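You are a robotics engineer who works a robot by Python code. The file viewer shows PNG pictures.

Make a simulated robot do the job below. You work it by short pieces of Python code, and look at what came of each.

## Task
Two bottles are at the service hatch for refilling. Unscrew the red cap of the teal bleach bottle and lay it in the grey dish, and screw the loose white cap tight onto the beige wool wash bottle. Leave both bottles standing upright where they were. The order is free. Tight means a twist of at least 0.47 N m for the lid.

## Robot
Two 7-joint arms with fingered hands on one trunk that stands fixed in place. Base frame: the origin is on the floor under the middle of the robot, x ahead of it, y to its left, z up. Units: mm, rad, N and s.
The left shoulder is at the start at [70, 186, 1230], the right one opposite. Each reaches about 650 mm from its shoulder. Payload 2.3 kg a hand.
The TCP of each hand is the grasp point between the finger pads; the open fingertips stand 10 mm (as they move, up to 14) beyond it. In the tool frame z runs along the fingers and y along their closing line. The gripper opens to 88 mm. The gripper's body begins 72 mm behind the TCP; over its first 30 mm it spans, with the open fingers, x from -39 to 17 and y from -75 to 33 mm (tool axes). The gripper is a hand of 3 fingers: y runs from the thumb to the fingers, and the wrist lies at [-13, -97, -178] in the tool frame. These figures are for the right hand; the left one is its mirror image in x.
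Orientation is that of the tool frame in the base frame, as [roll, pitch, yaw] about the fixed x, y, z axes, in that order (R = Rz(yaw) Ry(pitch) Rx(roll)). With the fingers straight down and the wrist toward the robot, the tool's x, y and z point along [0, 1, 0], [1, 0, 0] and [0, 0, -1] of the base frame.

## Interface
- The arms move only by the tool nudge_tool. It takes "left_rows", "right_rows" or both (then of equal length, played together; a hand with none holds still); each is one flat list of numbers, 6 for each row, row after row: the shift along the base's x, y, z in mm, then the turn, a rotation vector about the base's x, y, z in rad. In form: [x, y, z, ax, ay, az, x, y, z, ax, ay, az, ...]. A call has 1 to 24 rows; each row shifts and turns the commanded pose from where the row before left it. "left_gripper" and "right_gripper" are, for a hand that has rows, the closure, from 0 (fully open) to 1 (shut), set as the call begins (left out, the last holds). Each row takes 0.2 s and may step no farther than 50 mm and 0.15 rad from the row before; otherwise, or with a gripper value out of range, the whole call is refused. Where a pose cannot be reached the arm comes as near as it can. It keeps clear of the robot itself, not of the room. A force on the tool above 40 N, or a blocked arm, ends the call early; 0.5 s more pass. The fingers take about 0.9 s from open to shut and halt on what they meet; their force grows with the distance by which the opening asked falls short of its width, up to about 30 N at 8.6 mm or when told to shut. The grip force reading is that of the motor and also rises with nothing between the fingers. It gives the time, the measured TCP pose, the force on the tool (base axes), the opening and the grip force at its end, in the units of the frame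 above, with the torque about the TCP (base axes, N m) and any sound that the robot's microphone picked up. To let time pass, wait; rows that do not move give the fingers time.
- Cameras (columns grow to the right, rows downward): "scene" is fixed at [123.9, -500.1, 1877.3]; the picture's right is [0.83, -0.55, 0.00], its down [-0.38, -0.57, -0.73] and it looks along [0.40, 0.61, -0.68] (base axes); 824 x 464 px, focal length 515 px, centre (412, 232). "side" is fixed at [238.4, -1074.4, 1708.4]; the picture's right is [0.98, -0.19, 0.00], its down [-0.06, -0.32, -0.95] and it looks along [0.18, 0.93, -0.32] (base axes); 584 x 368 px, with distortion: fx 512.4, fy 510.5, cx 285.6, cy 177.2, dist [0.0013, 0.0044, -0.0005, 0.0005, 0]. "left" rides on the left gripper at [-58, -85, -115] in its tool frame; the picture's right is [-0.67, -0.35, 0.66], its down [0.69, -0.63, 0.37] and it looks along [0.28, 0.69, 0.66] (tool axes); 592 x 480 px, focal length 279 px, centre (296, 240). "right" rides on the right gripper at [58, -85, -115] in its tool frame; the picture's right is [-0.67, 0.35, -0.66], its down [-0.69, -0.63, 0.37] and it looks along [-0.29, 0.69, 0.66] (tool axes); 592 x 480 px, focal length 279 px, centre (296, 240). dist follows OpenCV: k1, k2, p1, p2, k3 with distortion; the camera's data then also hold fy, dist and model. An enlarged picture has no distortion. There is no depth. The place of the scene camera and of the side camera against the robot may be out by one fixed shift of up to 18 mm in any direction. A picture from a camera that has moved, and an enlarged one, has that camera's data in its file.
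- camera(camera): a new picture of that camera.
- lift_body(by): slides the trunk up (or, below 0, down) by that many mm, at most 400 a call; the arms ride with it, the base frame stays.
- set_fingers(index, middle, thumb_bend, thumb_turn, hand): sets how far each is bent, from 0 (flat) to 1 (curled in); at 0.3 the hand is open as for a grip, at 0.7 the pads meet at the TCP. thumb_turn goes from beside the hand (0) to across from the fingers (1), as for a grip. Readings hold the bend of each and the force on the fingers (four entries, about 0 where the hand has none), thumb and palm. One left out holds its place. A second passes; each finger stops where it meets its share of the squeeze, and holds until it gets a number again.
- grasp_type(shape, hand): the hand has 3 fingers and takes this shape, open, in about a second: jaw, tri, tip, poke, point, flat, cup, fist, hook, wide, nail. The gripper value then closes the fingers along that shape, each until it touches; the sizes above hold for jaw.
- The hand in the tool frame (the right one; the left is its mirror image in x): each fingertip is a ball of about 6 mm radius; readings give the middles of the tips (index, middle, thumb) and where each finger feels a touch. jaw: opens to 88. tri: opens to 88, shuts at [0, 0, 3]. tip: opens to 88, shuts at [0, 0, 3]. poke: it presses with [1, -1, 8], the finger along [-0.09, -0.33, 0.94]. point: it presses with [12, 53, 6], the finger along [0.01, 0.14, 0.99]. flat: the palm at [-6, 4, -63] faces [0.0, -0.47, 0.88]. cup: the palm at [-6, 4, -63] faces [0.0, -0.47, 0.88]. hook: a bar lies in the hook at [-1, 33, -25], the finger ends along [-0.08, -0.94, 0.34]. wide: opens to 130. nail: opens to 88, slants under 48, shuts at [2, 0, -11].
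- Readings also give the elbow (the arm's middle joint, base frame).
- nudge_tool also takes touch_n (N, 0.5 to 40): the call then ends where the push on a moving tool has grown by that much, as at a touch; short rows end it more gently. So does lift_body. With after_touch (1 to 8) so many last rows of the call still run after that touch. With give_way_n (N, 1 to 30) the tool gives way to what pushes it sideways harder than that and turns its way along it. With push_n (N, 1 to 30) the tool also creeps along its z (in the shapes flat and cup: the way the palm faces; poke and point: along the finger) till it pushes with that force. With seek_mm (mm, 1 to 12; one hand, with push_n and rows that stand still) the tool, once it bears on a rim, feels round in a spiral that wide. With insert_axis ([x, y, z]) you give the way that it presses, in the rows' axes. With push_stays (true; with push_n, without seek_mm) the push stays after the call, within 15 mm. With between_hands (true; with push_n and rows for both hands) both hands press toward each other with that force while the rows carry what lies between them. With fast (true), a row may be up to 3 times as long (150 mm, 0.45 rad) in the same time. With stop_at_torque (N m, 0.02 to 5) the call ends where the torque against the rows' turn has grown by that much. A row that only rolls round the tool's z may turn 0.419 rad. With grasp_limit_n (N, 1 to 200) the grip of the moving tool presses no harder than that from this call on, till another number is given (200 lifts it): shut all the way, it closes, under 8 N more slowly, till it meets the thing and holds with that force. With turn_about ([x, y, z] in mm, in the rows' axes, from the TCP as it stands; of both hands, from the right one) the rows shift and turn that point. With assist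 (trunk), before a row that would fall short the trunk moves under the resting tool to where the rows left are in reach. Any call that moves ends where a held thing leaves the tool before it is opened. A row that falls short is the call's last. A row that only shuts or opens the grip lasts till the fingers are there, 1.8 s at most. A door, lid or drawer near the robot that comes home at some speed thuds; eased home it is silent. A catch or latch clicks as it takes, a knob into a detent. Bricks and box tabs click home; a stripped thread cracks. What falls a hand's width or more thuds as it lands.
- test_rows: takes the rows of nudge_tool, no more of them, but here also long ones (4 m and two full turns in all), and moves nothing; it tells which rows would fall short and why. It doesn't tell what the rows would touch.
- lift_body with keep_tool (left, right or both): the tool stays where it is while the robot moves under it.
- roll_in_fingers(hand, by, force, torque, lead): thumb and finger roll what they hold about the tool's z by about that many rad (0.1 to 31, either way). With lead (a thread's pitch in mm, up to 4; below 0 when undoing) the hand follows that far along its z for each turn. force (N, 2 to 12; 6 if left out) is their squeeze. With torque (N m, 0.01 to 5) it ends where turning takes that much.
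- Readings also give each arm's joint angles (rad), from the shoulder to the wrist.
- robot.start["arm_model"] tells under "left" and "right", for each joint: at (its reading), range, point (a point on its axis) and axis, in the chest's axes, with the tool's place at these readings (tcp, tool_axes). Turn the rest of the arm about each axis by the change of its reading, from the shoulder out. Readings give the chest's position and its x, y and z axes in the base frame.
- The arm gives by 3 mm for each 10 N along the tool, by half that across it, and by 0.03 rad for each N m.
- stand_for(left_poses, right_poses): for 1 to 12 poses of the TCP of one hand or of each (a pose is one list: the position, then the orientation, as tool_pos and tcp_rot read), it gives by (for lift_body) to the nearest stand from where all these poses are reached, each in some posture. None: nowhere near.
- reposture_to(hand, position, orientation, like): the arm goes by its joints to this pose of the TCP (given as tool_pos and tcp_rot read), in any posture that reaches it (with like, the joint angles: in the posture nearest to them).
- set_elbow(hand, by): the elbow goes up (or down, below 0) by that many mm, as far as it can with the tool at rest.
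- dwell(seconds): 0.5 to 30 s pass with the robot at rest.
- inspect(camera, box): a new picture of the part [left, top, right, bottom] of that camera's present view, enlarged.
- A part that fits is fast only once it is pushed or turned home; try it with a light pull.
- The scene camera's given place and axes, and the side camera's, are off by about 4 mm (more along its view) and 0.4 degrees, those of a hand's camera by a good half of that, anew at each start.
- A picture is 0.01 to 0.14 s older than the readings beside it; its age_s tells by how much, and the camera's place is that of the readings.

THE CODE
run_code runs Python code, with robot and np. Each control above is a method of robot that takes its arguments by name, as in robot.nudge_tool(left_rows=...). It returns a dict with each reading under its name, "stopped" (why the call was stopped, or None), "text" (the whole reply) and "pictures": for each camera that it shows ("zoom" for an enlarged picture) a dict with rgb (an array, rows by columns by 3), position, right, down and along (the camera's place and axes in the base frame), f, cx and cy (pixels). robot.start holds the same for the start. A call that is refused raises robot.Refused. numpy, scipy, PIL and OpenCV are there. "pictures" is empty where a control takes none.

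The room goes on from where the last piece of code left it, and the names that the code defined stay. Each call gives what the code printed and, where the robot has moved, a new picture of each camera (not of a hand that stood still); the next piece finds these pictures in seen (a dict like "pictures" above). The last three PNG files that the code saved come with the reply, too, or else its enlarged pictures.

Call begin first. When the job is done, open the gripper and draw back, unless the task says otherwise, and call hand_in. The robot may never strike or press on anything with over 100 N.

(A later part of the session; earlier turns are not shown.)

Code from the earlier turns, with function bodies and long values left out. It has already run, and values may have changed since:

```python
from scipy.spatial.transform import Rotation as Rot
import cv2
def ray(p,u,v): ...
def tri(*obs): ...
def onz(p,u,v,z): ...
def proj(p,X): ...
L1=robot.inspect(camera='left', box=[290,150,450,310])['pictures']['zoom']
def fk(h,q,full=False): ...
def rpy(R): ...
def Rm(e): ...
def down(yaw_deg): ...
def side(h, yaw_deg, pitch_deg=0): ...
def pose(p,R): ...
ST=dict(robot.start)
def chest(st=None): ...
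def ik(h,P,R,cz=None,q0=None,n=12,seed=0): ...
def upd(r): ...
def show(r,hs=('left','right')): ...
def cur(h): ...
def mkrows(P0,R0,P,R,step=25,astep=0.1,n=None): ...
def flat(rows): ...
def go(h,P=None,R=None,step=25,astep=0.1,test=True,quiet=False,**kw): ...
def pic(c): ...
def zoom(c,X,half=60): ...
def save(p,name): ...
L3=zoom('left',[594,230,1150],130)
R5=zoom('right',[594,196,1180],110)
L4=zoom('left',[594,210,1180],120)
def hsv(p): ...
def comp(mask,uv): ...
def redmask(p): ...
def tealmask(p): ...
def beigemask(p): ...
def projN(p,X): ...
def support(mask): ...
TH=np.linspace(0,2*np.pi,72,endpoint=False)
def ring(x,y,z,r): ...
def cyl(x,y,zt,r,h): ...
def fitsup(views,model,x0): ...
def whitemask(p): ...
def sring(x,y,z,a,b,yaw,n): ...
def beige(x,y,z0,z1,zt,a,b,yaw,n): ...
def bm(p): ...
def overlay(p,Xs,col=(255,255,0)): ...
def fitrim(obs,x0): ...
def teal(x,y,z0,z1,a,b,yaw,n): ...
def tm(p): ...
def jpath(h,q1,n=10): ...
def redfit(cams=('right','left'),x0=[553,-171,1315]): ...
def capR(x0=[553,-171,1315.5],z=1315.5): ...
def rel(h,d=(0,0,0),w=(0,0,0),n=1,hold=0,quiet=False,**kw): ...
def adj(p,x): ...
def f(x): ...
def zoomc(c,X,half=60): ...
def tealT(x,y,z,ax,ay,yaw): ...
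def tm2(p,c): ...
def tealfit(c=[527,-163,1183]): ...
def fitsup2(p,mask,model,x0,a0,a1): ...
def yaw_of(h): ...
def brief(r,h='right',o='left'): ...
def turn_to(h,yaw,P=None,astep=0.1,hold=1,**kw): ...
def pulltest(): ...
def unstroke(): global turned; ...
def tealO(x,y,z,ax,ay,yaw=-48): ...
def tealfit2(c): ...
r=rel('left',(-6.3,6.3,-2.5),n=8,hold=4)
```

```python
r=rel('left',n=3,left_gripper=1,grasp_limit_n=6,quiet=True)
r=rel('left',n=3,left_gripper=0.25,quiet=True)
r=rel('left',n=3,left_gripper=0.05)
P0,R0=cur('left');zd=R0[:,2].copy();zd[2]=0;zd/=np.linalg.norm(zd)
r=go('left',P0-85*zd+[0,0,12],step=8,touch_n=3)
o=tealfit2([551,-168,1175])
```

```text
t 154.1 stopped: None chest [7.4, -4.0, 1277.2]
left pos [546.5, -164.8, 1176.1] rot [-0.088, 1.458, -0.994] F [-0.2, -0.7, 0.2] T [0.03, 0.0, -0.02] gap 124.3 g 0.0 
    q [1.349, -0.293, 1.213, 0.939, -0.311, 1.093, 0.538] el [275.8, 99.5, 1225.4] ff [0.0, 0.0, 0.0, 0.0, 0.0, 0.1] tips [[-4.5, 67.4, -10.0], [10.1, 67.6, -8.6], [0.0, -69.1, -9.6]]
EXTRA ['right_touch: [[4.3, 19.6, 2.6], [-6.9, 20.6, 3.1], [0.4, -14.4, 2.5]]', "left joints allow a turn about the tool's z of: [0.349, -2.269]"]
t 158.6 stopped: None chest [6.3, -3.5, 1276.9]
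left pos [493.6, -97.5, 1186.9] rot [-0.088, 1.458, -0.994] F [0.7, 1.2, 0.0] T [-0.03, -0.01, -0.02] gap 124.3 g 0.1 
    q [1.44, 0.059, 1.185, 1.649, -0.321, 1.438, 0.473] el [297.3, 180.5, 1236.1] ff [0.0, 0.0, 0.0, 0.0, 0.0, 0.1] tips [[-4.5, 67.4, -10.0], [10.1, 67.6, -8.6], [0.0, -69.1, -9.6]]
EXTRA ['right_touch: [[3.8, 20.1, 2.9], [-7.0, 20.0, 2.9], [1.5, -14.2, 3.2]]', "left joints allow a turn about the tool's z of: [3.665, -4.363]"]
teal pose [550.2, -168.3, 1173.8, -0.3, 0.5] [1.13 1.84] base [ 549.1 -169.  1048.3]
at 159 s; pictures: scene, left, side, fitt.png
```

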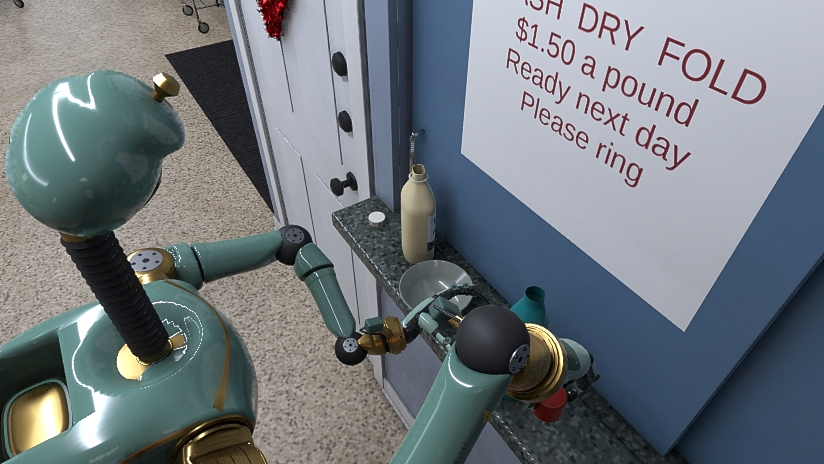

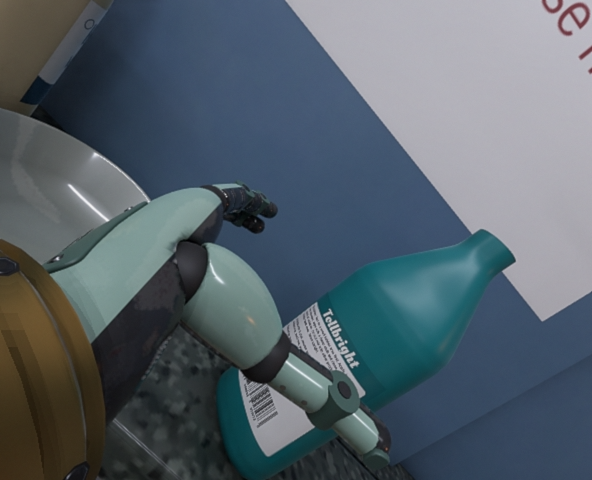

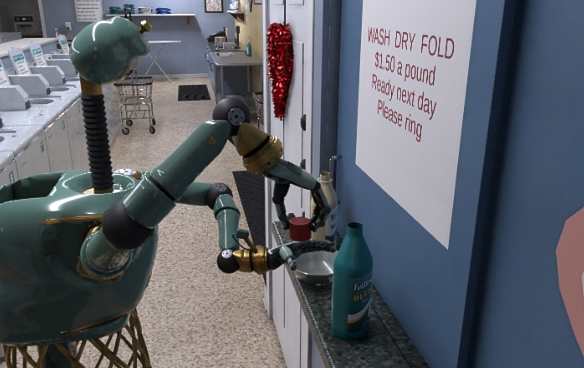

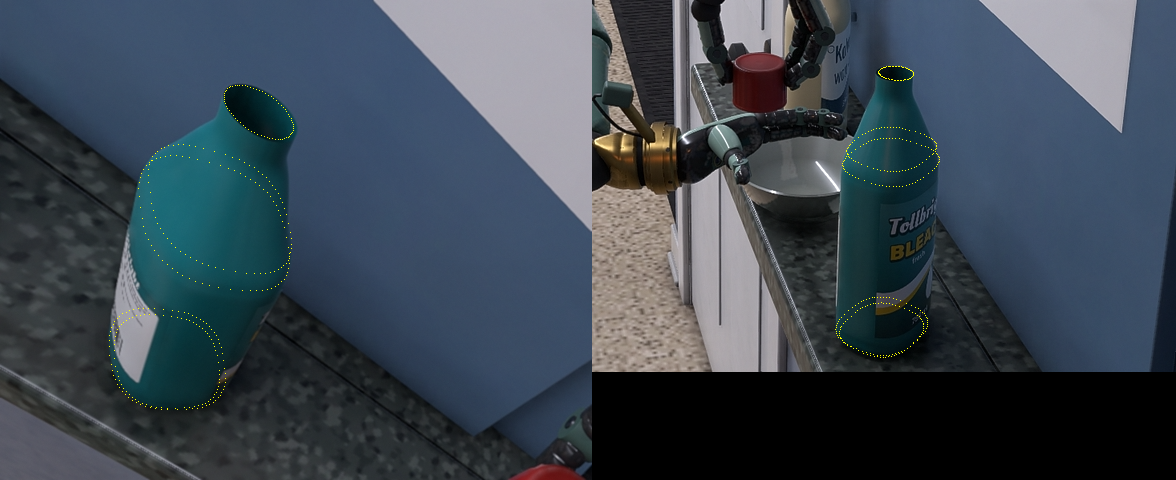

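```python
r=upd(robot.grasp_type(shape='jaw',hand='left'))
go('left',[430,-40,1280],side('left',-62),quiet=True)
P=[400,260,1330];s=ik('left',P,down(0),q0=[2.78,0.9,0.99,1.7,-1.22,-1.37,0.6])[0];print(s);jpath('left',s[2],5)
r=upd(robot.reposture_to(hand='left',position=P,orientation=rpy(down(0)),like=s[2].tolist()));show(r)
for yaw in (10,20,30,40):
    print(yaw,ik('right',[532,52,1076],down(yaw),q0=[1.6,0.1,1.3,0.8,-1.5,-0.8,0.8])[0])
```

```text
(np.float64(0.0), np.float64(0.17), array([ 2.79,  0.96,  0.95,  1.61, -1.25, -1.43,  0.53]), array([ 136.,  359., 1410.]), array([ 303.,  273., 1508.]))
0.0 tcp [ 427.  -41. 1281.] fing [ 486.  -20. 1281.] thumb [ 381.  -76. 1281.] wrist [ 258.   71. 1268.] el [ 279.  276. 1320.]
0.2 tcp [ 411.  -72. 1339.] fing [ 472.  -73. 1355.] thumb [ 358.  -89. 1323.] wrist [ 298.   92. 1303.] el [ 258.  295. 1354.]
0.4 tcp [ 394.  -67. 1346.] fing [ 447.  -88. 1371.] thumb [ 344.  -63. 1318.] wrist [ 325.  124. 1351.] el [ 232.  313. 1381.]
0.6 tcp [ 404.   -7. 1324.] fing [ 455.  -39. 1342.] thumb [ 357.   10. 1296.] wrist [ 337.  166. 1405.] el [ 201.  329. 1399.]
0.8 tcp [ 423.  111. 1314.] fing [ 480.   85. 1317.] thumb [ 371.  129. 1295.] wrist [ 329.  217. 1460.] el [ 168.  345. 1409.]
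1.0 tcp [ 400.  259. 1329.] fing [ 462.  259. 1320.] thumb [ 343.  259. 1320.] wrist [ 304.  272. 1507.] el [ 136.  360. 1410.]
t 164.7 stopped: None chest [4.1, -0.8, 1276.1]
left pos [399.5, 261.7, 1330.2] rot [3.141, 0.002, 1.574] F [0.2, 0.8, -0.3] T [-0.01, 0.02, 0.02] gap 86.0 g 0.1 
    q [2.787, 0.965, 0.97, 1.616, -1.264, -1.445, 0.539] el [132.1, 367.1, 1406.9] ff [0.2, 0.0, 0.0, 0.0, 0.0, 0.0] tips [[-5.1, 50.0, 1.7], [9.0, 49.9, 2.9], [-0.2, -50.2, 1.0]]
right pos [400.0, -328.1, 1374.8] rot [3.136, 0.0, 1.433] F [-0.1, -0.3, -0.5] T [-0.03, 0.01, 0.01] gap 28.9 g 12.1 
    q [2.723, 0.932, 1.121, 1.239, -1.367, -1.653, 0.354] el [139.3, -356.9, 1410.5] ff [6.5, 4.0, 0.1, 0.0, 9.8, 0.0] tips [[5.0, 22.6, 3.2], [-8.7, 24.6, 2.8], [1.4, -17.8, 3.1]]
EXTRA ['right_touch: [[3.9, 20.7, 2.9], [-7.4, 19.6, 3.5], [0.8, -13.6, 2.7]]']
10 (np.float64(0.0), np.float64(0.22), array([ 1.69, -0.18,  1.15,  0.79, -1.7 , -0.91,  0.96]), array([ 292., -126., 1292.]), array([ 439.,   23., 1254.]))
20 (np.float64(0.0), np.float64(0.28), array([ 1.67, -0.12,  1.2 ,  0.81, -1.65, -0.83,  0.73]), array([ 295., -139., 1290.]), array([ 445.,    7., 1254.]))
30 (np.float64(0.0), np.float64(0.32), array([ 1.64, -0.08,  1.27,  0.79, -1.57, -0.8 ,  0.43]), array([ 297., -147., 1283.]), array([ 454.,   -7., 1254.]))
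40 (np.float64(0.0), np.float64(0.33), array([ 1.58, -0.07,  1.38,  0.69, -1.46, -0.81,  0.08]), array([ 298., -148., 1274.]), array([ 466.,  -20., 1254.]))
at 165 s; pictures: scene, left, side
```

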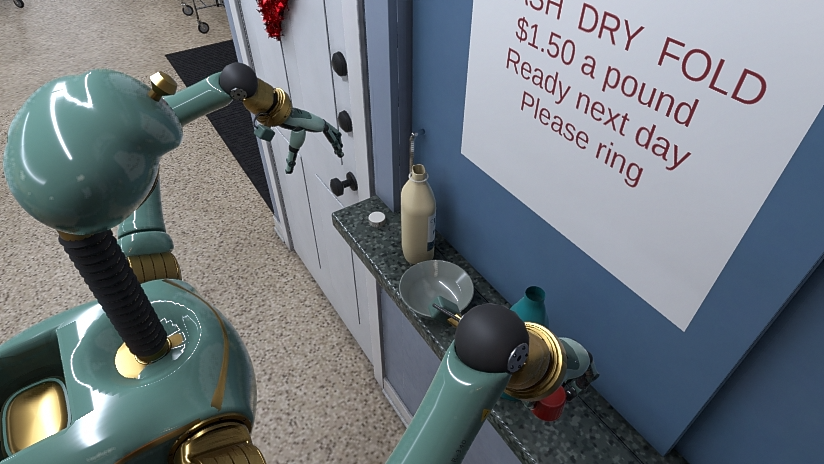

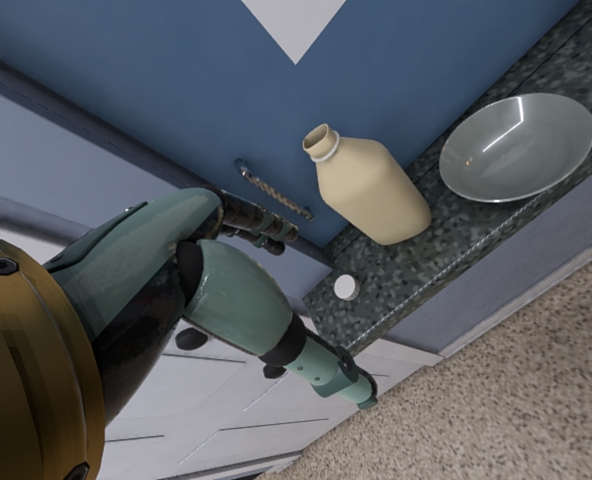

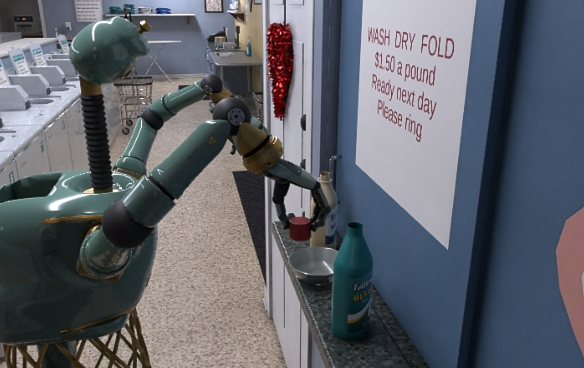

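```python
go('right',[420,-40,1310],down(20),quiet=True)
go('right',[532,52,1150],down(20),step=15)
Rz=pic('right');save(overlay(Rz,[ring(531.9,52.4,1099.2,74),ring(532,52.4,1054,17)]),'dish')
```

```text
t 172.6 stopped: None chest [6.2, 3.9, 1276.8]
right pos [533.8, 50.0, 1150.5] rot [3.141, 0.002, 1.919] F [0.6, -0.1, 0.0] T [0.04, -0.02, -0.01] gap 29.7 g 12.1 
    q [1.918, -0.091, 1.117, 0.885, -1.386, -0.895, 0.67] el [284.9, -148.0, 1345.4] ff [6.7, 4.5, 0.0, 0.0, 9.7, 0.0] tips [[5.2, 23.1, 2.9], [-9.1, 23.3, 3.0], [1.6, -17.1, 3.1]]
EXTRA ['right_touch: [[4.2, 20.3, 3.1], [-8.6, 20.5, 3.1], [1.4, -13.1, 3.1]]', "right joints allow a turn about the tool's z of: [0.524, -0.524]"]
at 173 s; pictures: scene, right, side, dish.png
```

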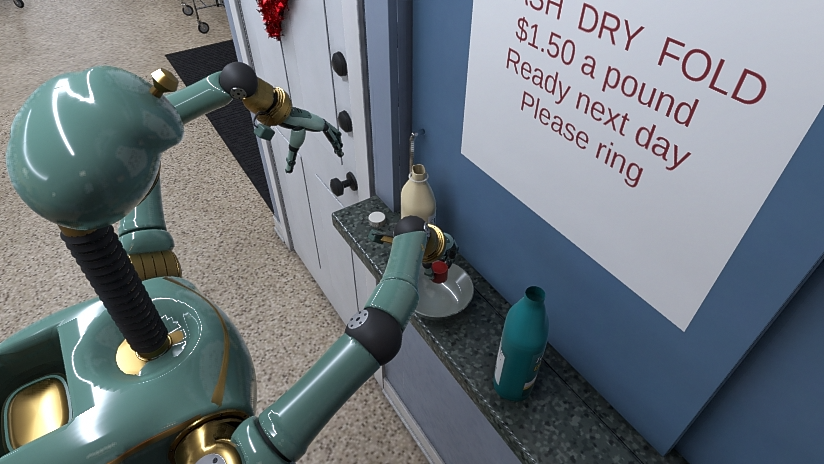

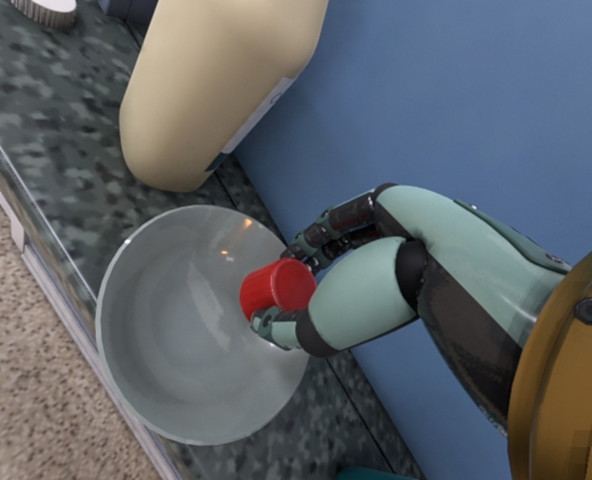

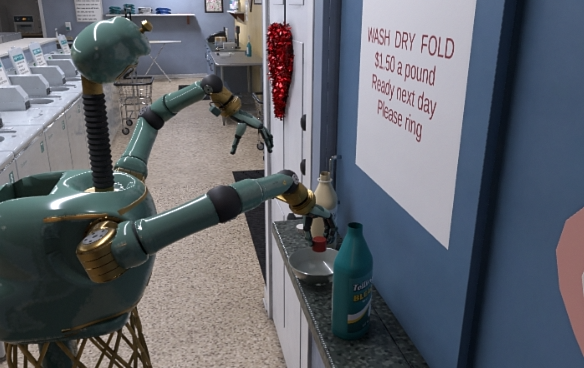

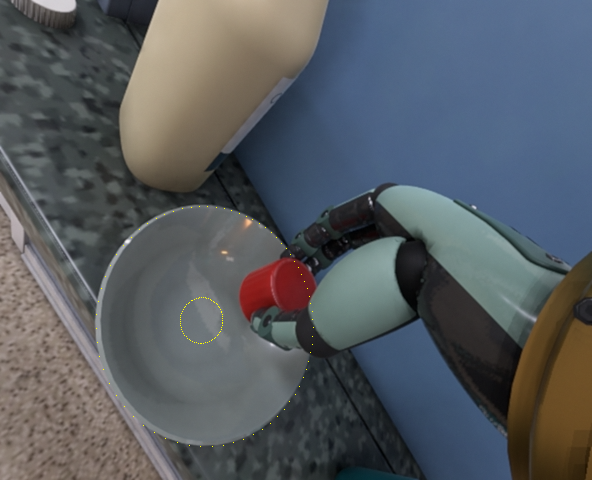

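```python
go('right',[530,51,1088],down(20),step=10,touch_n=3,quiet=True)
r=rel('right',(0,0,-20),n=20,touch_n=2.5);
Rz=zoom('right',[532,52,1065],90)
```

```text
t 180.1 stopped: stopped in row 20 (right hand): the force on the tool changed by as much as was asked; the commanded pose now lies on the row's line, as far along as the tool got chest [5.6, 1.8, 1276.7]
right pos [529.4, 50.9, 1070.3] rot [3.141, 0.002, 1.919] F [-0.9, -0.7, 2.6] T [0.04, -0.02, 0.01] gap 29.4 g 12.6 
    q [1.752, -0.098, 1.03, 0.937, -1.571, -0.742, 0.84] el [296.4, -142.9, 1304.5] ff [5.8, 4.5, 0.0, 0.0, 9.9, 0.0] tips [[5.2, 23.1, 2.9], [-9.1, 23.3, 3.0], [1.6, -17.1, 3.1]]
EXTRA ['right_touch: [[4.3, 20.1, 2.7], [-8.1, 21.6, 2.7], [0.7, -12.6, 2.9]]', "right joints allow a turn about the tool's z of: [0.524, -0.524]", "stopped in row 20 (right hand): the force on the tool changed by as much as was asked; the commanded pose now lies on the row's line, as far along as the tool got"]
at 180 s; pictures: scene, right, side, 227_zoom.png
```

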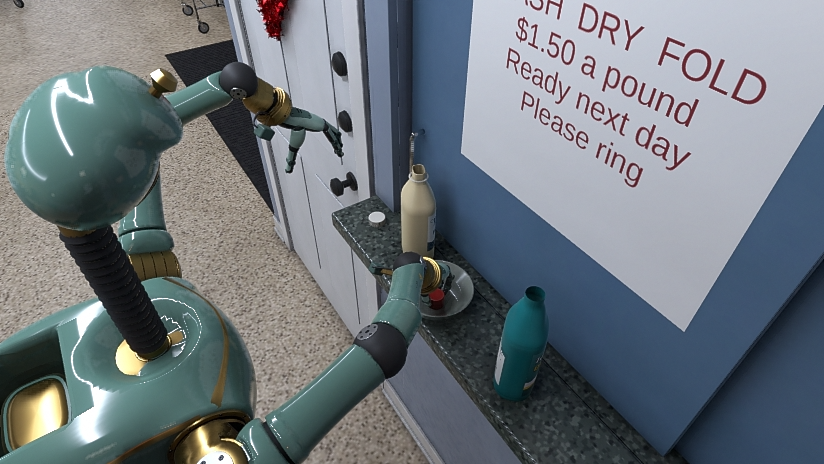

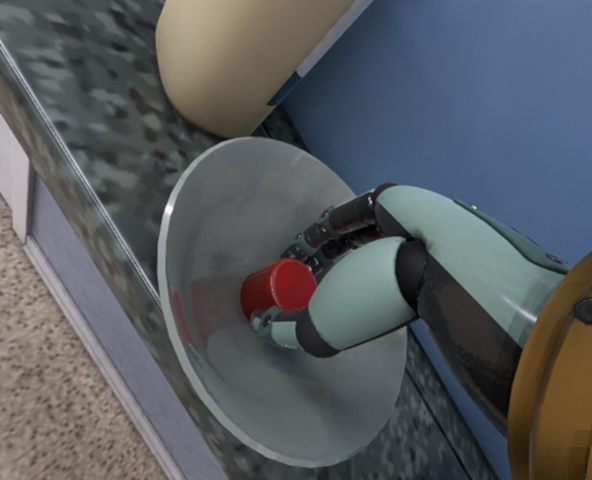

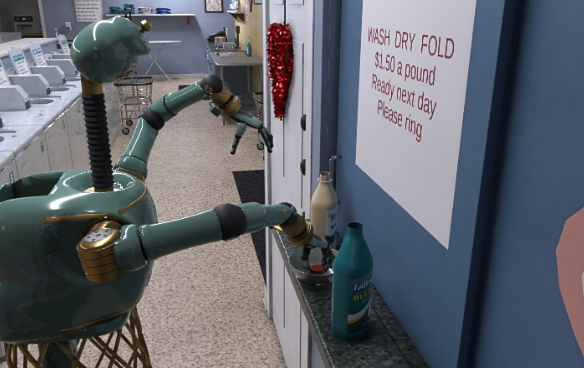

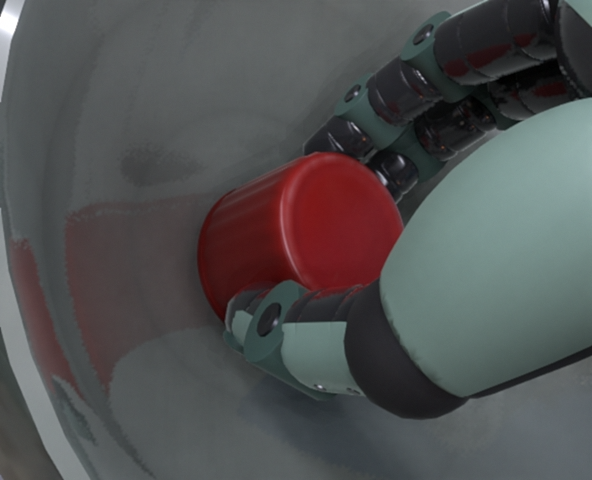

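```python
r=rel('right',n=3,right_gripper=0.48)
r=go('right',cur('right')[0]+[0,0,85],step=10,touch_n=3,quiet=True)
go('right',[430,-40,1300],down(15),step=20)
for cz in (1277,1240,1200,1160):
    for yaw in (63,68):
        Rg=side('right',yaw)
        for back in (0,10):
            P=np.array([584.4,199,1165])-back*Rg[:,2]
            print(cz,yaw,back,ik('right',P,Rg,cz=cz,q0=[1.35,-0.3,1.5,0.6,-0.5,0.5,0.4])[0])
```

```text
t 181.7 stopped: None chest [6.1, 2.1, 1276.7]
right pos [529.5, 51.1, 1069.9] rot [3.141, 0.002, 1.919] F [-0.6, 0.8, 0.5] T [-0.03, -0.02, 0.0] gap 46.1 g 0.1 
    q [1.752, -0.096, 1.03, 0.941, -1.571, -0.74, 0.843] el [296.4, -142.9, 1304.5] ff [0.0, 0.1, 0.1, 0.0, 0.1, 0.1] tips [[4.8, 28.5, 3.6], [-9.0, 29.8, 3.9], [-0.8, -29.5, 2.8]]
EXTRA ["right joints allow a turn about the tool's z of: [0.524, -0.524]"]
t 188.4 stopped: None chest [5.7, 2.2, 1275.8]
right pos [429.8, -40.1, 1300.1] rot [-3.141, -0.005, 1.832] F [-0.2, 0.4, 0.7] T [-0.01, -0.01, 0.0] gap 46.1 g 0.1 
    q [2.447, 0.393, 1.257, 1.534, -1.253, -1.223, 0.852] el [216.4, -252.5, 1441.9] ff [0.1, 0.0, 0.0, 0.0, 0.0, 0.1] tips [[4.8, 28.5, 3.6], [-9.0, 29.8, 3.9], [-0.8, -29.5, 2.8]]
EXTRA ["right joints allow a turn about the tool's z of: [1.396, -1.396]"]
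1277 63 0 (np.float64(15.3), np.float64(0.0), array([ 1.24, -0.4 ,  1.57,  0.47, -0.65,  0.47,  0.44]), array([ 263.,  -74., 1211.]), array([ 409.,   72., 1160.]))
1277 63 10 (np.float64(6.6), np.float64(0.0), array([ 1.23, -0.4 ,  1.57,  0.45, -0.7 ,  0.47,  0.49]), array([ 262.,  -74., 1209.]), array([ 409.,   71., 1156.]))
1277 68 0 (np.float64(13.6), np.float64(0.0), array([ 1.25, -0.4 ,  1.57,  0.4 , -0.85,  0.35,  0.64]), array([ 264.,  -74., 1212.]), array([ 419.,   62., 1159.]))
1277 68 10 (np.float64(5.4), np.float64(0.0), array([ 1.24, -0.4 ,  1.57,  0.38, -0.93,  0.35,  0.73]), array([ 263.,  -74., 1210.]), array([ 420.,   58., 1155.]))
1240 63 0 (np.float64(8.1), np.float64(0.0), array([ 1.33, -0.4 ,  1.57,  0.5 , -0.47,  0.48,  0.32]), array([ 268.,  -74., 1191.]), array([ 413.,   78., 1155.]))
1240 63 10 (np.float64(0.0), np.float64(0.01), array([ 1.34, -0.39,  1.51,  0.52, -0.45,  0.5 ,  0.37]), array([ 270.,  -77., 1192.]), array([ 413.,   76., 1152.]))
1240 68 0 (np.float64(6.0), np.float64(0.0), array([ 1.34, -0.4 ,  1.57,  0.43, -0.63,  0.34,  0.48]), array([ 269.,  -74., 1192.]), array([ 424.,   66., 1155.]))
1240 68 10 (np.float64(0.0), np.float64(0.05), array([ 1.35, -0.36,  1.51,  0.5 , -0.59,  0.38,  0.5 ]), array([ 274.,  -83., 1192.]), array([ 424.,   61., 1152.]))
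1200 63 0 (np.float64(3.1), np.float64(0.0), array([ 1.44, -0.4 ,  1.57,  0.53, -0.26,  0.48,  0.17]), array([ 272.,  -74., 1173.]), array([ 416.,   82., 1153.]))
1200 63 10 (np.float64(0.0), np.float64(0.07), array([ 1.45, -0.33,  1.52,  0.67, -0.22,  0.56,  0.18]), array([ 280.,  -89., 1174.]), array([ 413.,   76., 1152.]))
1200 68 0 (np.float64(0.6), np.float64(0.0), array([ 1.44, -0.4 ,  1.57,  0.45, -0.36,  0.33,  0.28]), array([ 272.,  -74., 1173.]), array([ 428.,   70., 1152.]))
1200 68 10 (np.float64(0.0), np.float64(0.11), array([ 1.47, -0.29,  1.49,  0.65, -0.27,  0.43,  0.27]), array([ 284.,  -96., 1176.]), array([ 424.,   61., 1152.]))
1160 63 0 (np.float64(1.0), np.float64(0.0), array([ 1.55, -0.4 ,  1.57,  0.54, -0.04,  0.49,  0.03]), array([ 274.,  -74., 1156.]), array([ 417.,   84., 1152.]))
1160 63 10 (np.float64(0.0), np.float64(0.09), array([ 1.57, -0.31,  1.53,  0.72, -0.02,  0.57,  0.06]), array([ 284.,  -93., 1158.]), array([ 413.,   76., 1152.]))
1160 68 0 (np.float64(0.0), np.float64(0.02), array([ 1.58, -0.38,  1.47,  0.51, -0.02,  0.35,  0.13]), array([ 277.,  -79., 1160.]), array([ 428.,   70., 1152.]))
1160 68 10 (np.float64(0.0), np.float64(0.13), array([ 1.6 , -0.27,  1.45,  0.7 , -0.02,  0.44,  0.15]), array([ 287., -100., 1163.]), array([ 424.,   61., 1152.]))
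at 188 s; pictures: scene, right, side
```

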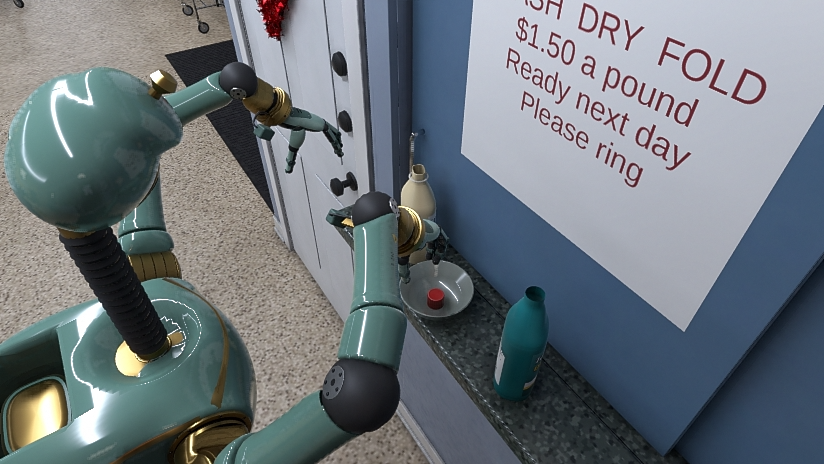

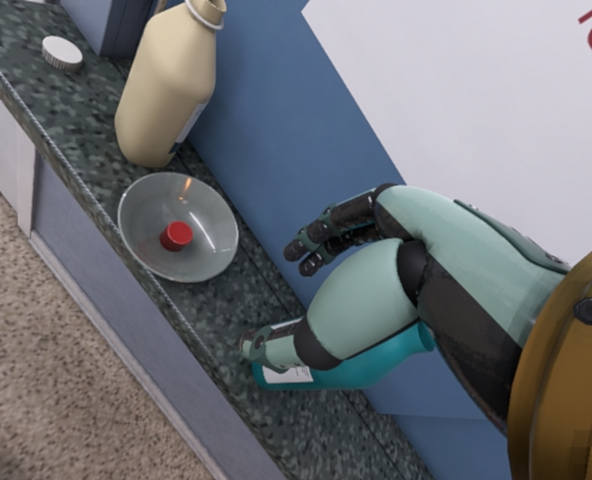

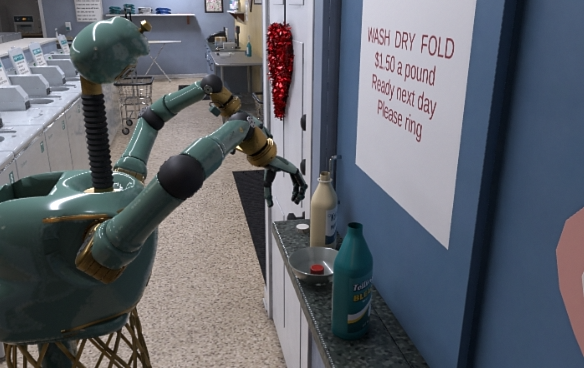

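```python
go('right',[400,-220,1330],down(0),quiet=True)
r=rel('left',n=3,left_gripper=0.4,quiet=True)
go('left',[480,345,1180],down(0),step=20)
W1=zoom('left',[554,331,1060],70);W1f=pic('left')
go('left',[500,335,1115],down(0),step=15,touch_n=3)
W2=zoom('left',[554,331,1060],90);W2f=pic('left')
W3=zoomc('side',[530,335,1110],35)
```

```text
t 196.3 stopped: None chest [6.4, 1.8, 1276.3]
left pos [482.5, 343.0, 1179.5] rot [-3.141, 0.002, 1.57] F [-0.6, -0.8, 0.0] T [0.02, 0.0, 0.0] gap 53.4 g 0.0 
    q [2.323, 1.094, 0.855, 1.435, -1.415, -0.962, 0.274] el [169.3, 379.1, 1347.5] ff [0.1, 0.0, 0.0, 0.0, 0.0, 0.1] tips [[-5.3, 32.2, 2.8], [8.9, 31.4, 3.1], [-0.2, -32.6, 3.7]]
EXTRA ["left joints allow a turn about the tool's z of: [0.873, -1.745]"]
t 199.5 stopped: None chest [6.5, 1.7, 1276.3]
left pos [498.2, 335.1, 1115.1] rot [-3.141, 0.002, 1.57] F [0.3, -0.2, 0.9] T [0.02, -0.01, -0.01] gap 53.4 g 0.1 
    q [2.145, 1.037, 0.792, 1.417, -1.456, -0.731, 0.346] el [188.4, 378.6, 1333.9] ff [0.0, 0.0, 0.1, 0.0, 0.0, 0.1] tips [[-5.3, 32.2, 2.8], [8.9, 31.4, 3.1], [-0.2, -32.6, 3.7]]
EXTRA ["left joints allow a turn about the tool's z of: [0.873, -1.745]"]
at 199 s; pictures: scene, right, left, side, 241_zoom.png, 246_zoom.png, 249_zoom.png
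```

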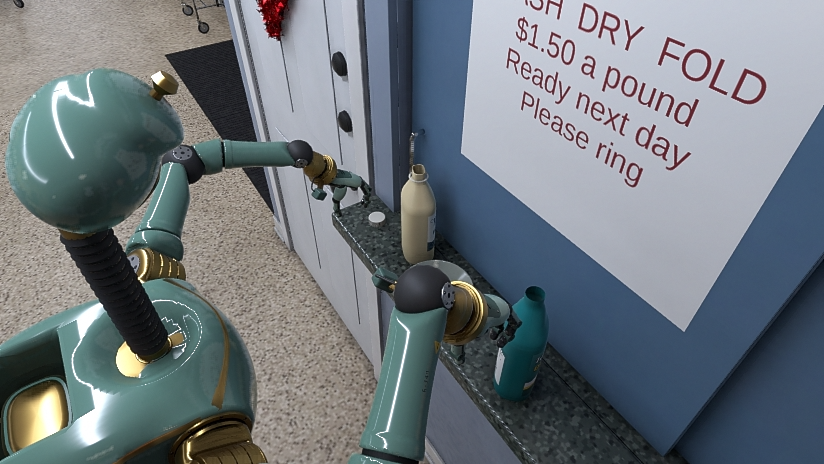

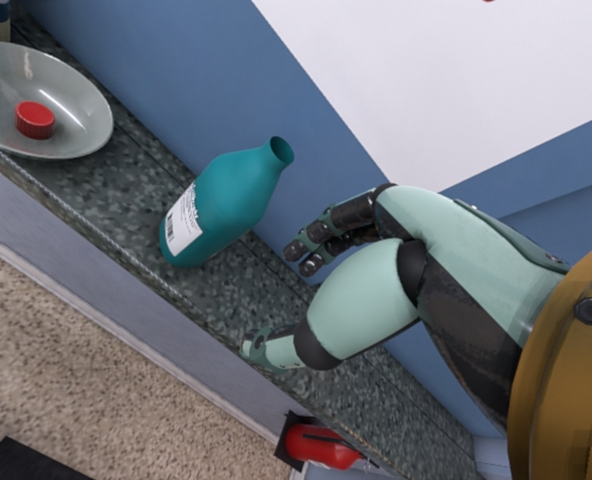

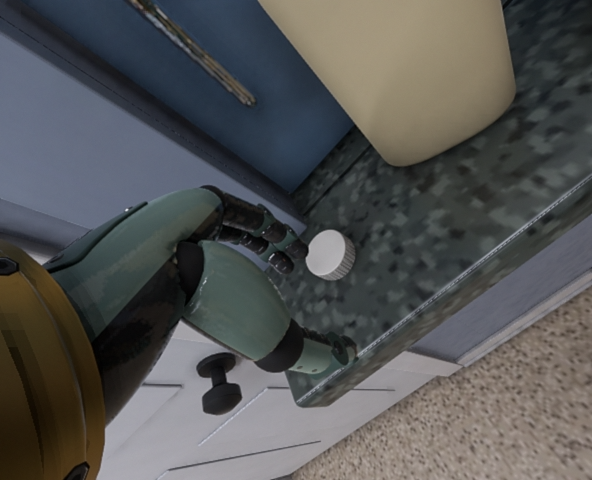

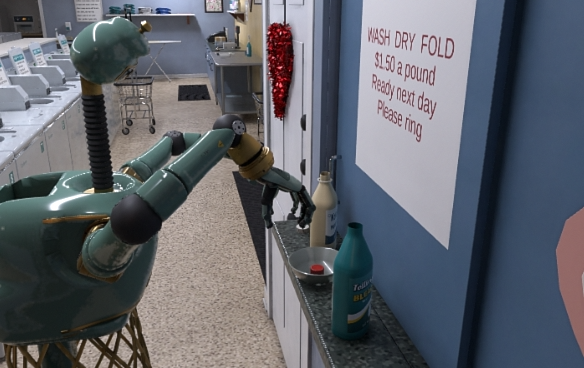

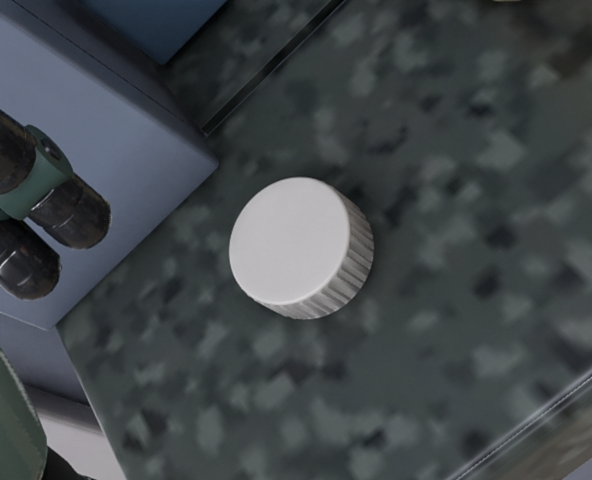

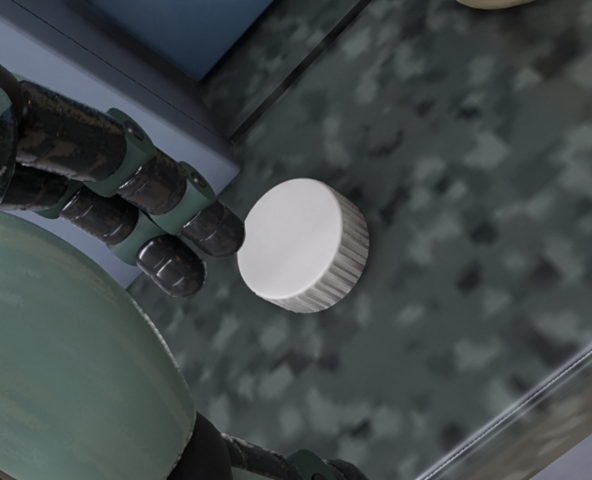

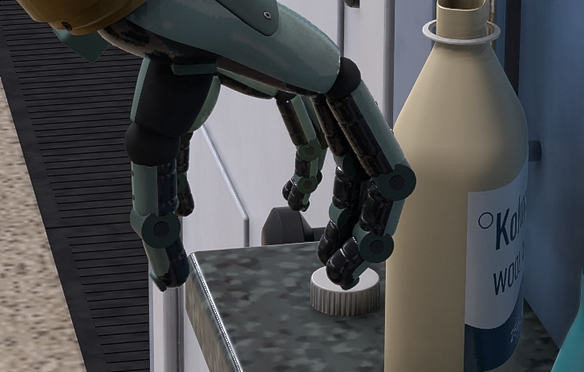

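```python
def ony(p,u,v,y):
    o,d=ray(p,u,v);return np.round(o+d*(y-o[1])/d[1],1)
Pr,Rr=cur('right');print(Pr,ST['right_fingertips'])
for n,(u,v,y) in dict(outer=(417,182,-229),tip=(345,272,-229),knuckle=(362,72,-229),dip=(395,245,-229),thumbout=(127,140,-220),thumbtip=(174,270,-220)).items():
    print(n,np.round(Rr.T@(ony(W3,u,v,y)-Pr),1))
print('jamb',tri((W1,219,165),(W2,241,171),(L4,236,383),(L1,229,358),(R5,197,173)),onz(W1,219,165,1050),onz(W2,241,171,1050),onz(W1,55,325,1050))
def wm(p,X,thr=70):
    H=hsv(p);return comp((H[...,1]<38)&(H[...,2]>thr+25),proj(p,X))
def topmask(p,X):
    g=cv2.GaussianBlur(np.asarray(p['rgb']).astype('float32').mean(2),(0,0),1);u,v=proj(p,X);ref=g[int(v),int(u)]
    return comp(g>ref*0.8,(u,v))
vs=[(p,support(topmask(p,[554,331.5,1066]))) for p in (W1,L4,L3,R5,L1)]
o=fitsup(vs,lambda x,y,z,r:ring(x,y,z,r),[554,331,1066,19]);print('top',o)
vs=[(p,support(wm(p,[554,331.5,1066]))) for p in (W1,)]
x,y,z,rr=o[0]
print(fitsup(vs,lambda r,h:cyl(x,y,z,r,h),[19,16]))
save(np.hstack([overlay(p,[ring(x,y,z,rr),ring(x,y,z-16,rr+.5)],(255,0,0)) for p in (W1,W2)]),'wc')
```

```text
[ 401.5 -219.2 1330.8] [[4.8, 28.5, 3.6], [-9.0, 29.8, 3.9], [-0.8, -29.5, 2.8]]
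outer [ -9.7  52.  -30.5]
tip [-9.7 27.2  1.2]
knuckle [ -9.7  31.9 -71.9]
dip [-9.7 44.7 -7.6]
thumbout [ -0.9 -46.8 -49.1]
thumbtip [ -0.9 -31.   -0.1]
jamb (array([ 605.6,  337.9, 1051.8]), [1.6, 2.4, 1.1, 1.2, 3.2]) [ 605.2  338.5 1050. ] [ 604.2  337.3 1050. ] [ 604.5  421.6 1050. ]
top (array([ 554.7,  331.8, 1066.5,   19.3]), array([1.34, 1.21, 0.85, 1.03, 0.41]))
(array([19.2, 16.1]), array([1.3]))
at 199 s; pictures: wc.png
```

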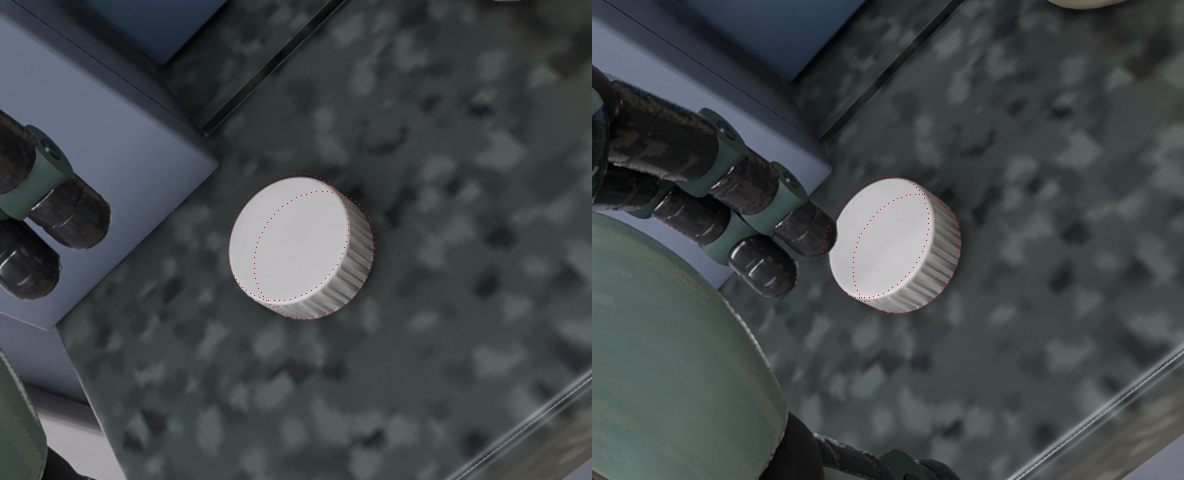

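```python
r=rel('left',n=4,left_gripper=0.88,quiet=True)
r=go('left',[551,331,1086],down(0),step=8,touch_n=3)
if not r['stopped']:
    r=rel('left',(0,0,-16),n=16,touch_n=2)
```

```text
t 204.7 stopped: None chest [6.7, 1.0, 1275.7]
left pos [551.9, 333.0, 1088.1] rot [3.137, -0.005, 1.572] F [0.0, -0.8, 0.5] T [-0.03, 0.03, 0.03] gap 10.2 g 0.1 
    q [1.855, 0.798, 0.909, 0.984, -1.213, -0.667, 0.105] el [239.9, 335.2, 1308.9] ff [0.1, 0.1, 0.0, 0.1, 0.0, 0.0] tips [[-4.4, 11.1, 3.6], [8.5, 10.5, 3.1], [0.4, -11.2, 2.9]]
EXTRA ["left joints allow a turn about the tool's z of: [0.349, -1.222]"]
t 208.2 stopped: None chest [6.7, 1.0, 1275.7]
left pos [550.3, 331.3, 1072.3] rot [3.139, -0.005, 1.572] F [0.1, -0.3, 0.9] T [-0.01, -0.02, -0.02] gap 10.2 g 0.1 
    q [1.817, 0.794, 0.899, 0.983, -1.211, -0.621, 0.11] el [241.4, 338.0, 1301.3] ff [0.1, 0.0, 0.0, 0.0, 0.1, 0.0] tips [[-4.4, 11.1, 3.6], [8.5, 10.5, 3.1], [0.4, -11.2, 2.9]]
EXTRA ["left joints allow a turn about the tool's z of: [0.349, -1.222]"]
at 208 s; pictures: scene, left, side
```

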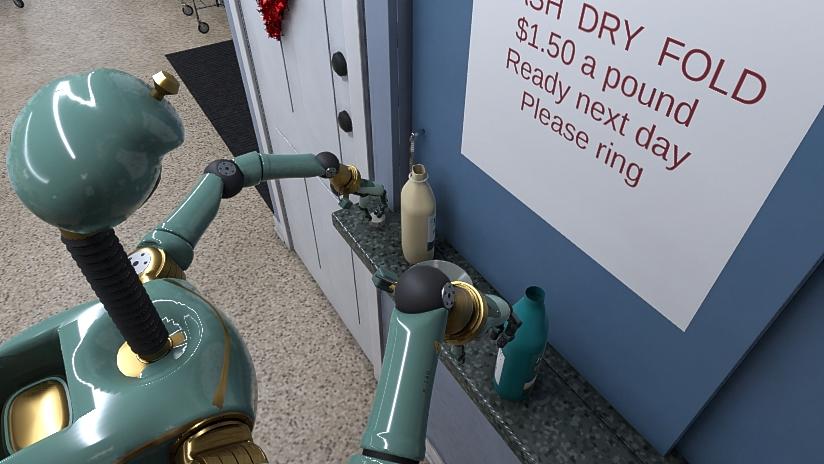

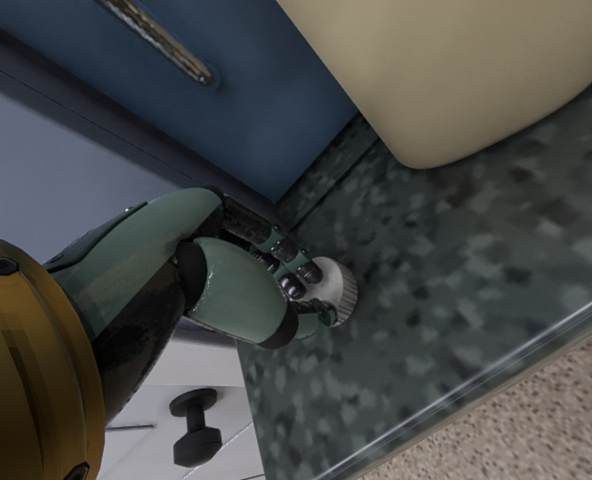

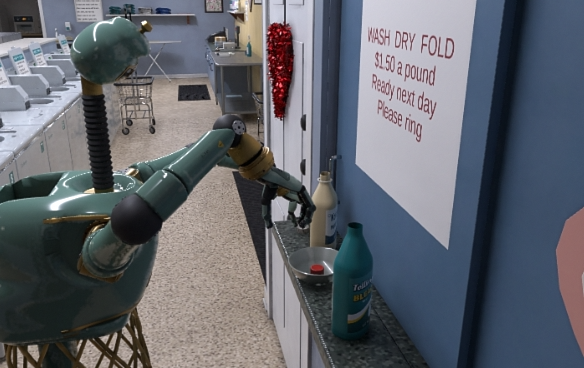

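```python
r=rel('left',(1,0,-7),n=14,touch_n=2)
r=upd(robot.dwell(seconds=0.5));show(r,('left',))
```

```text
t 209.4 stopped: stopped in row 4 (left hand): the force on the tool changed by as much as was asked; the commanded pose now lies on the row's line, as far along as the tool got chest [6.4, 1.1, 1275.7]
left pos [550.2, 331.1, 1071.8] rot [3.139, -0.005, 1.574] F [0.4, -0.4, 0.2] T [-0.01, 0.0, 0.0] gap 10.5 g 0.0 
    q [1.815, 0.791, 0.899, 0.981, -1.208, -0.62, 0.108] el [241.4, 338.0, 1301.3] ff [0.1, 0.0, 0.1, 0.0, 0.0, 0.0] tips [[-6.5, 10.8, 3.0], [8.5, 10.5, 3.1], [0.4, -11.2, 2.9]]
EXTRA ["left joints allow a turn about the tool's z of: [0.349, -1.222]", "stopped in row 4 (left hand): the force on the tool changed by as much as was asked; the commanded pose now lies on the row's line, as far along as the tool got"]
t 209.9 stopped: None chest [6.6, 0.9, 1275.7]
left pos [550.8, 330.8, 1072.0] rot [3.139, -0.005, 1.572] F [0.3, 0.4, -0.9] T [0.0, -0.02, -0.01] gap 10.5 g 0.0 
    q [1.813, 0.789, 0.901, 0.977, -1.206, -0.623, 0.106] el [241.4, 338.0, 1301.3] ff [0.2, 0.1, 0.1, 0.1, 0.0, 0.1] tips [[-4.9, 10.8, 3.0], [8.5, 10.5, 3.1], [0.4, -11.2, 2.9]]
at 210 s; pictures: scene, side
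```

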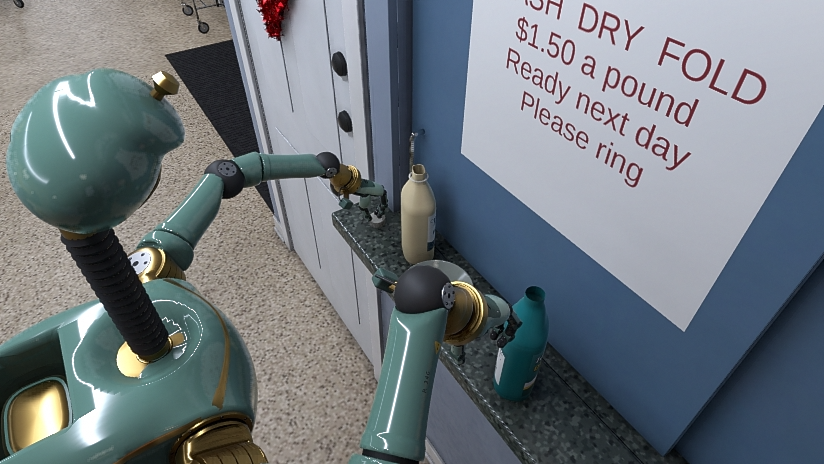

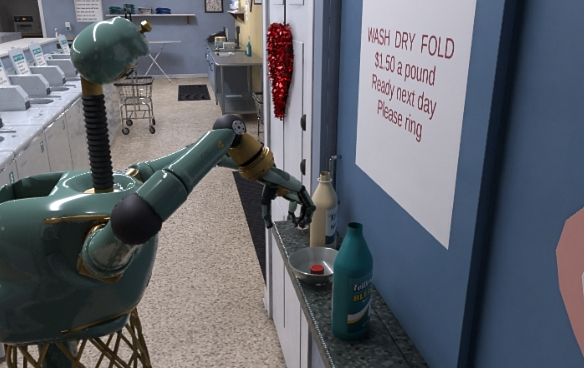

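```python
r=rel('left',n=4,push_n=3)
if r['left_wrist_force'][2]>1.5:
    r=rel('left',(-26,0,0),n=13,hold=1,push_n=3)
    r=rel('left',(0,0,22),n=4,hold=1)
```

```text
t 210.8 stopped: None chest [5.4, 0.6, 1276.5]
left pos [550.0, 333.3, 1070.0] rot [3.135, -0.003, 1.574] F [0.9, 0.3, 2.8] T [-0.02, -0.01, 0.0] gap 10.6 g 0.2 
    q [1.808, 0.789, 0.902, 0.97, -1.203, -0.618, 0.099] el [240.3, 334.0, 1303.3] ff [2.4, 0.4, 0.0, 0.0, 0.0, 0.1] tips [[-4.9, 10.8, 3.0], [8.5, 10.5, 3.1], [0.4, -11.2, 2.9]]
EXTRA ['left_touch: [[-6.9, 11.9, 9.2], [6.5, 9.6, 9.3], -]', "left joints allow a turn about the tool's z of: [0.349, -1.222]"]
t 214.0 stopped: None chest [5.5, 0.4, 1276.4]
left pos [525.2, 332.4, 1069.8] rot [3.137, -0.007, 1.572] F [0.2, -0.4, 1.5] T [-0.01, -0.01, 0.01] gap 11.5 g 0.0 
    q [1.944, 0.895, 0.773, 1.223, -1.346, -0.562, 0.281] el [221.8, 350.5, 1318.6] ff [0.1, 1.8, 0.0, 0.0, 0.0, 0.0] tips [[-4.9, 11.7, 3.0], [8.5, 10.5, 3.1], [0.4, -11.2, 2.9]]
EXTRA ['left_touch: [-, [8.6, 10.0, 9.3], -]', "left joints allow a turn about the tool's z of: [0.0, 0.0]"]
t 215.3 stopped: None chest [5.8, 1.1, 1276.4]
left pos [523.7, 334.0, 1091.1] rot [3.139, -0.005, 1.574] F [0.7, 0.8, -0.2] T [-0.01, -0.01, 0.02] gap 10.6 g 0.0 
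    q [2.009, 0.904, 0.775, 1.237, -1.33, -0.623, 0.267] el [216.6, 353.6, 1327.3] ff [0.1, 0.0, 0.1, 0.1, 0.0, 0.0] tips [[-4.9, 11.7, 3.0], [9.0, 10.6, 3.6], [0.4, -11.2, 2.9]]
EXTRA ["left joints allow a turn about the tool's z of: [0.524, -1.396]"]
at 215 s; pictures: scene, left, side
```

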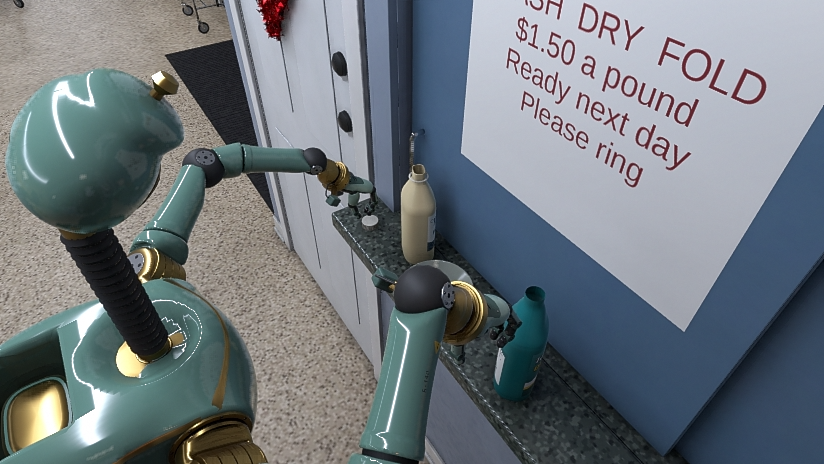

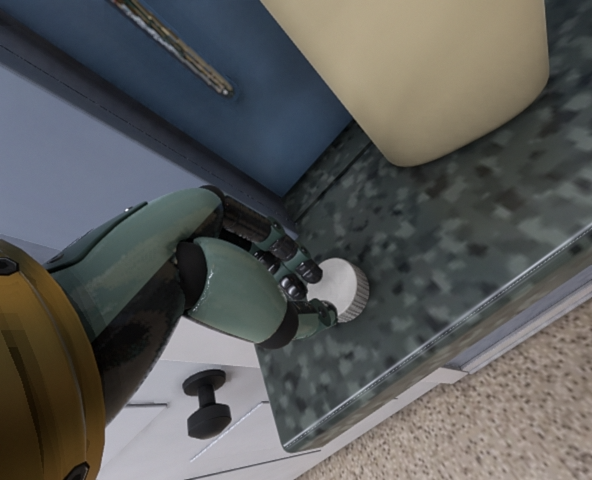

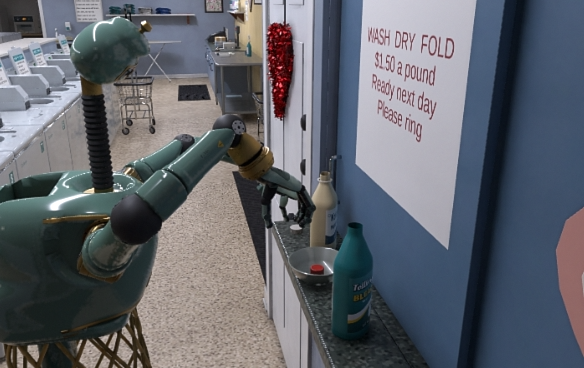

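```python
r=rel('left',n=4,left_gripper=0.33,quiet=True)
W4=zoom('left',[529,332,1060],70)
o4=fitsup([(W4,support(topmask(W4,[529,332,1064])))],lambda x,y,z:ring(x,y,z,18.6),[529,332,1064]);print(o4)
o4=fitsup([(W4,support(wm(W4,[529,332,1064])))],lambda x,y,z:cyl(x,y,z,18.8,16),[529,332,1064]);print(o4)
for z in (1062,1064,1066): print(z,fitsup([(W4,support(topmask(W4,[529,332,1064])))],lambda x,y,r:ring(x,y,z,r),[529,332,19]))
Ws=zoomc('scene',[535,332,1060],40)
print('scene',fitsup([(Ws,support(topmask(Ws,[529,332,1066])))],lambda x,y,r:ring(x,y,1066,r),[529,332,19]))
p=pic('left');P,R=cur('left')
save(cv2.resize(overlay(p,[np.array([P+R@np.array(t)+6*np.array(p['right'])*np.cos(a)+6*np.array(p['down'])*np.sin(a) for a in TH[::3]]) for t in ST['left_fingertips']],(255,0,0))[180:420,220:460],None,fx=3,fy=3),'tips')
save(W4,'w4')
```

```text
(array([ 532.3,  329.2, 1069.3]), array([0.24]))
(array([ 535.9,  331.7, 1066.2]), array([1.09]))
1062 (array([537.3, 332.2,  19.6]), array([0.25]))
1064 (array([535.9, 331.4,  19.3]), array([0.24]))
1066 (array([534.6, 330.6,  19. ]), array([0.24]))
scene (array([535.3, 328.1,  19.3]), array([0.13]))
at 217 s; pictures: scene, left, side, tips.png, w4.png
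```

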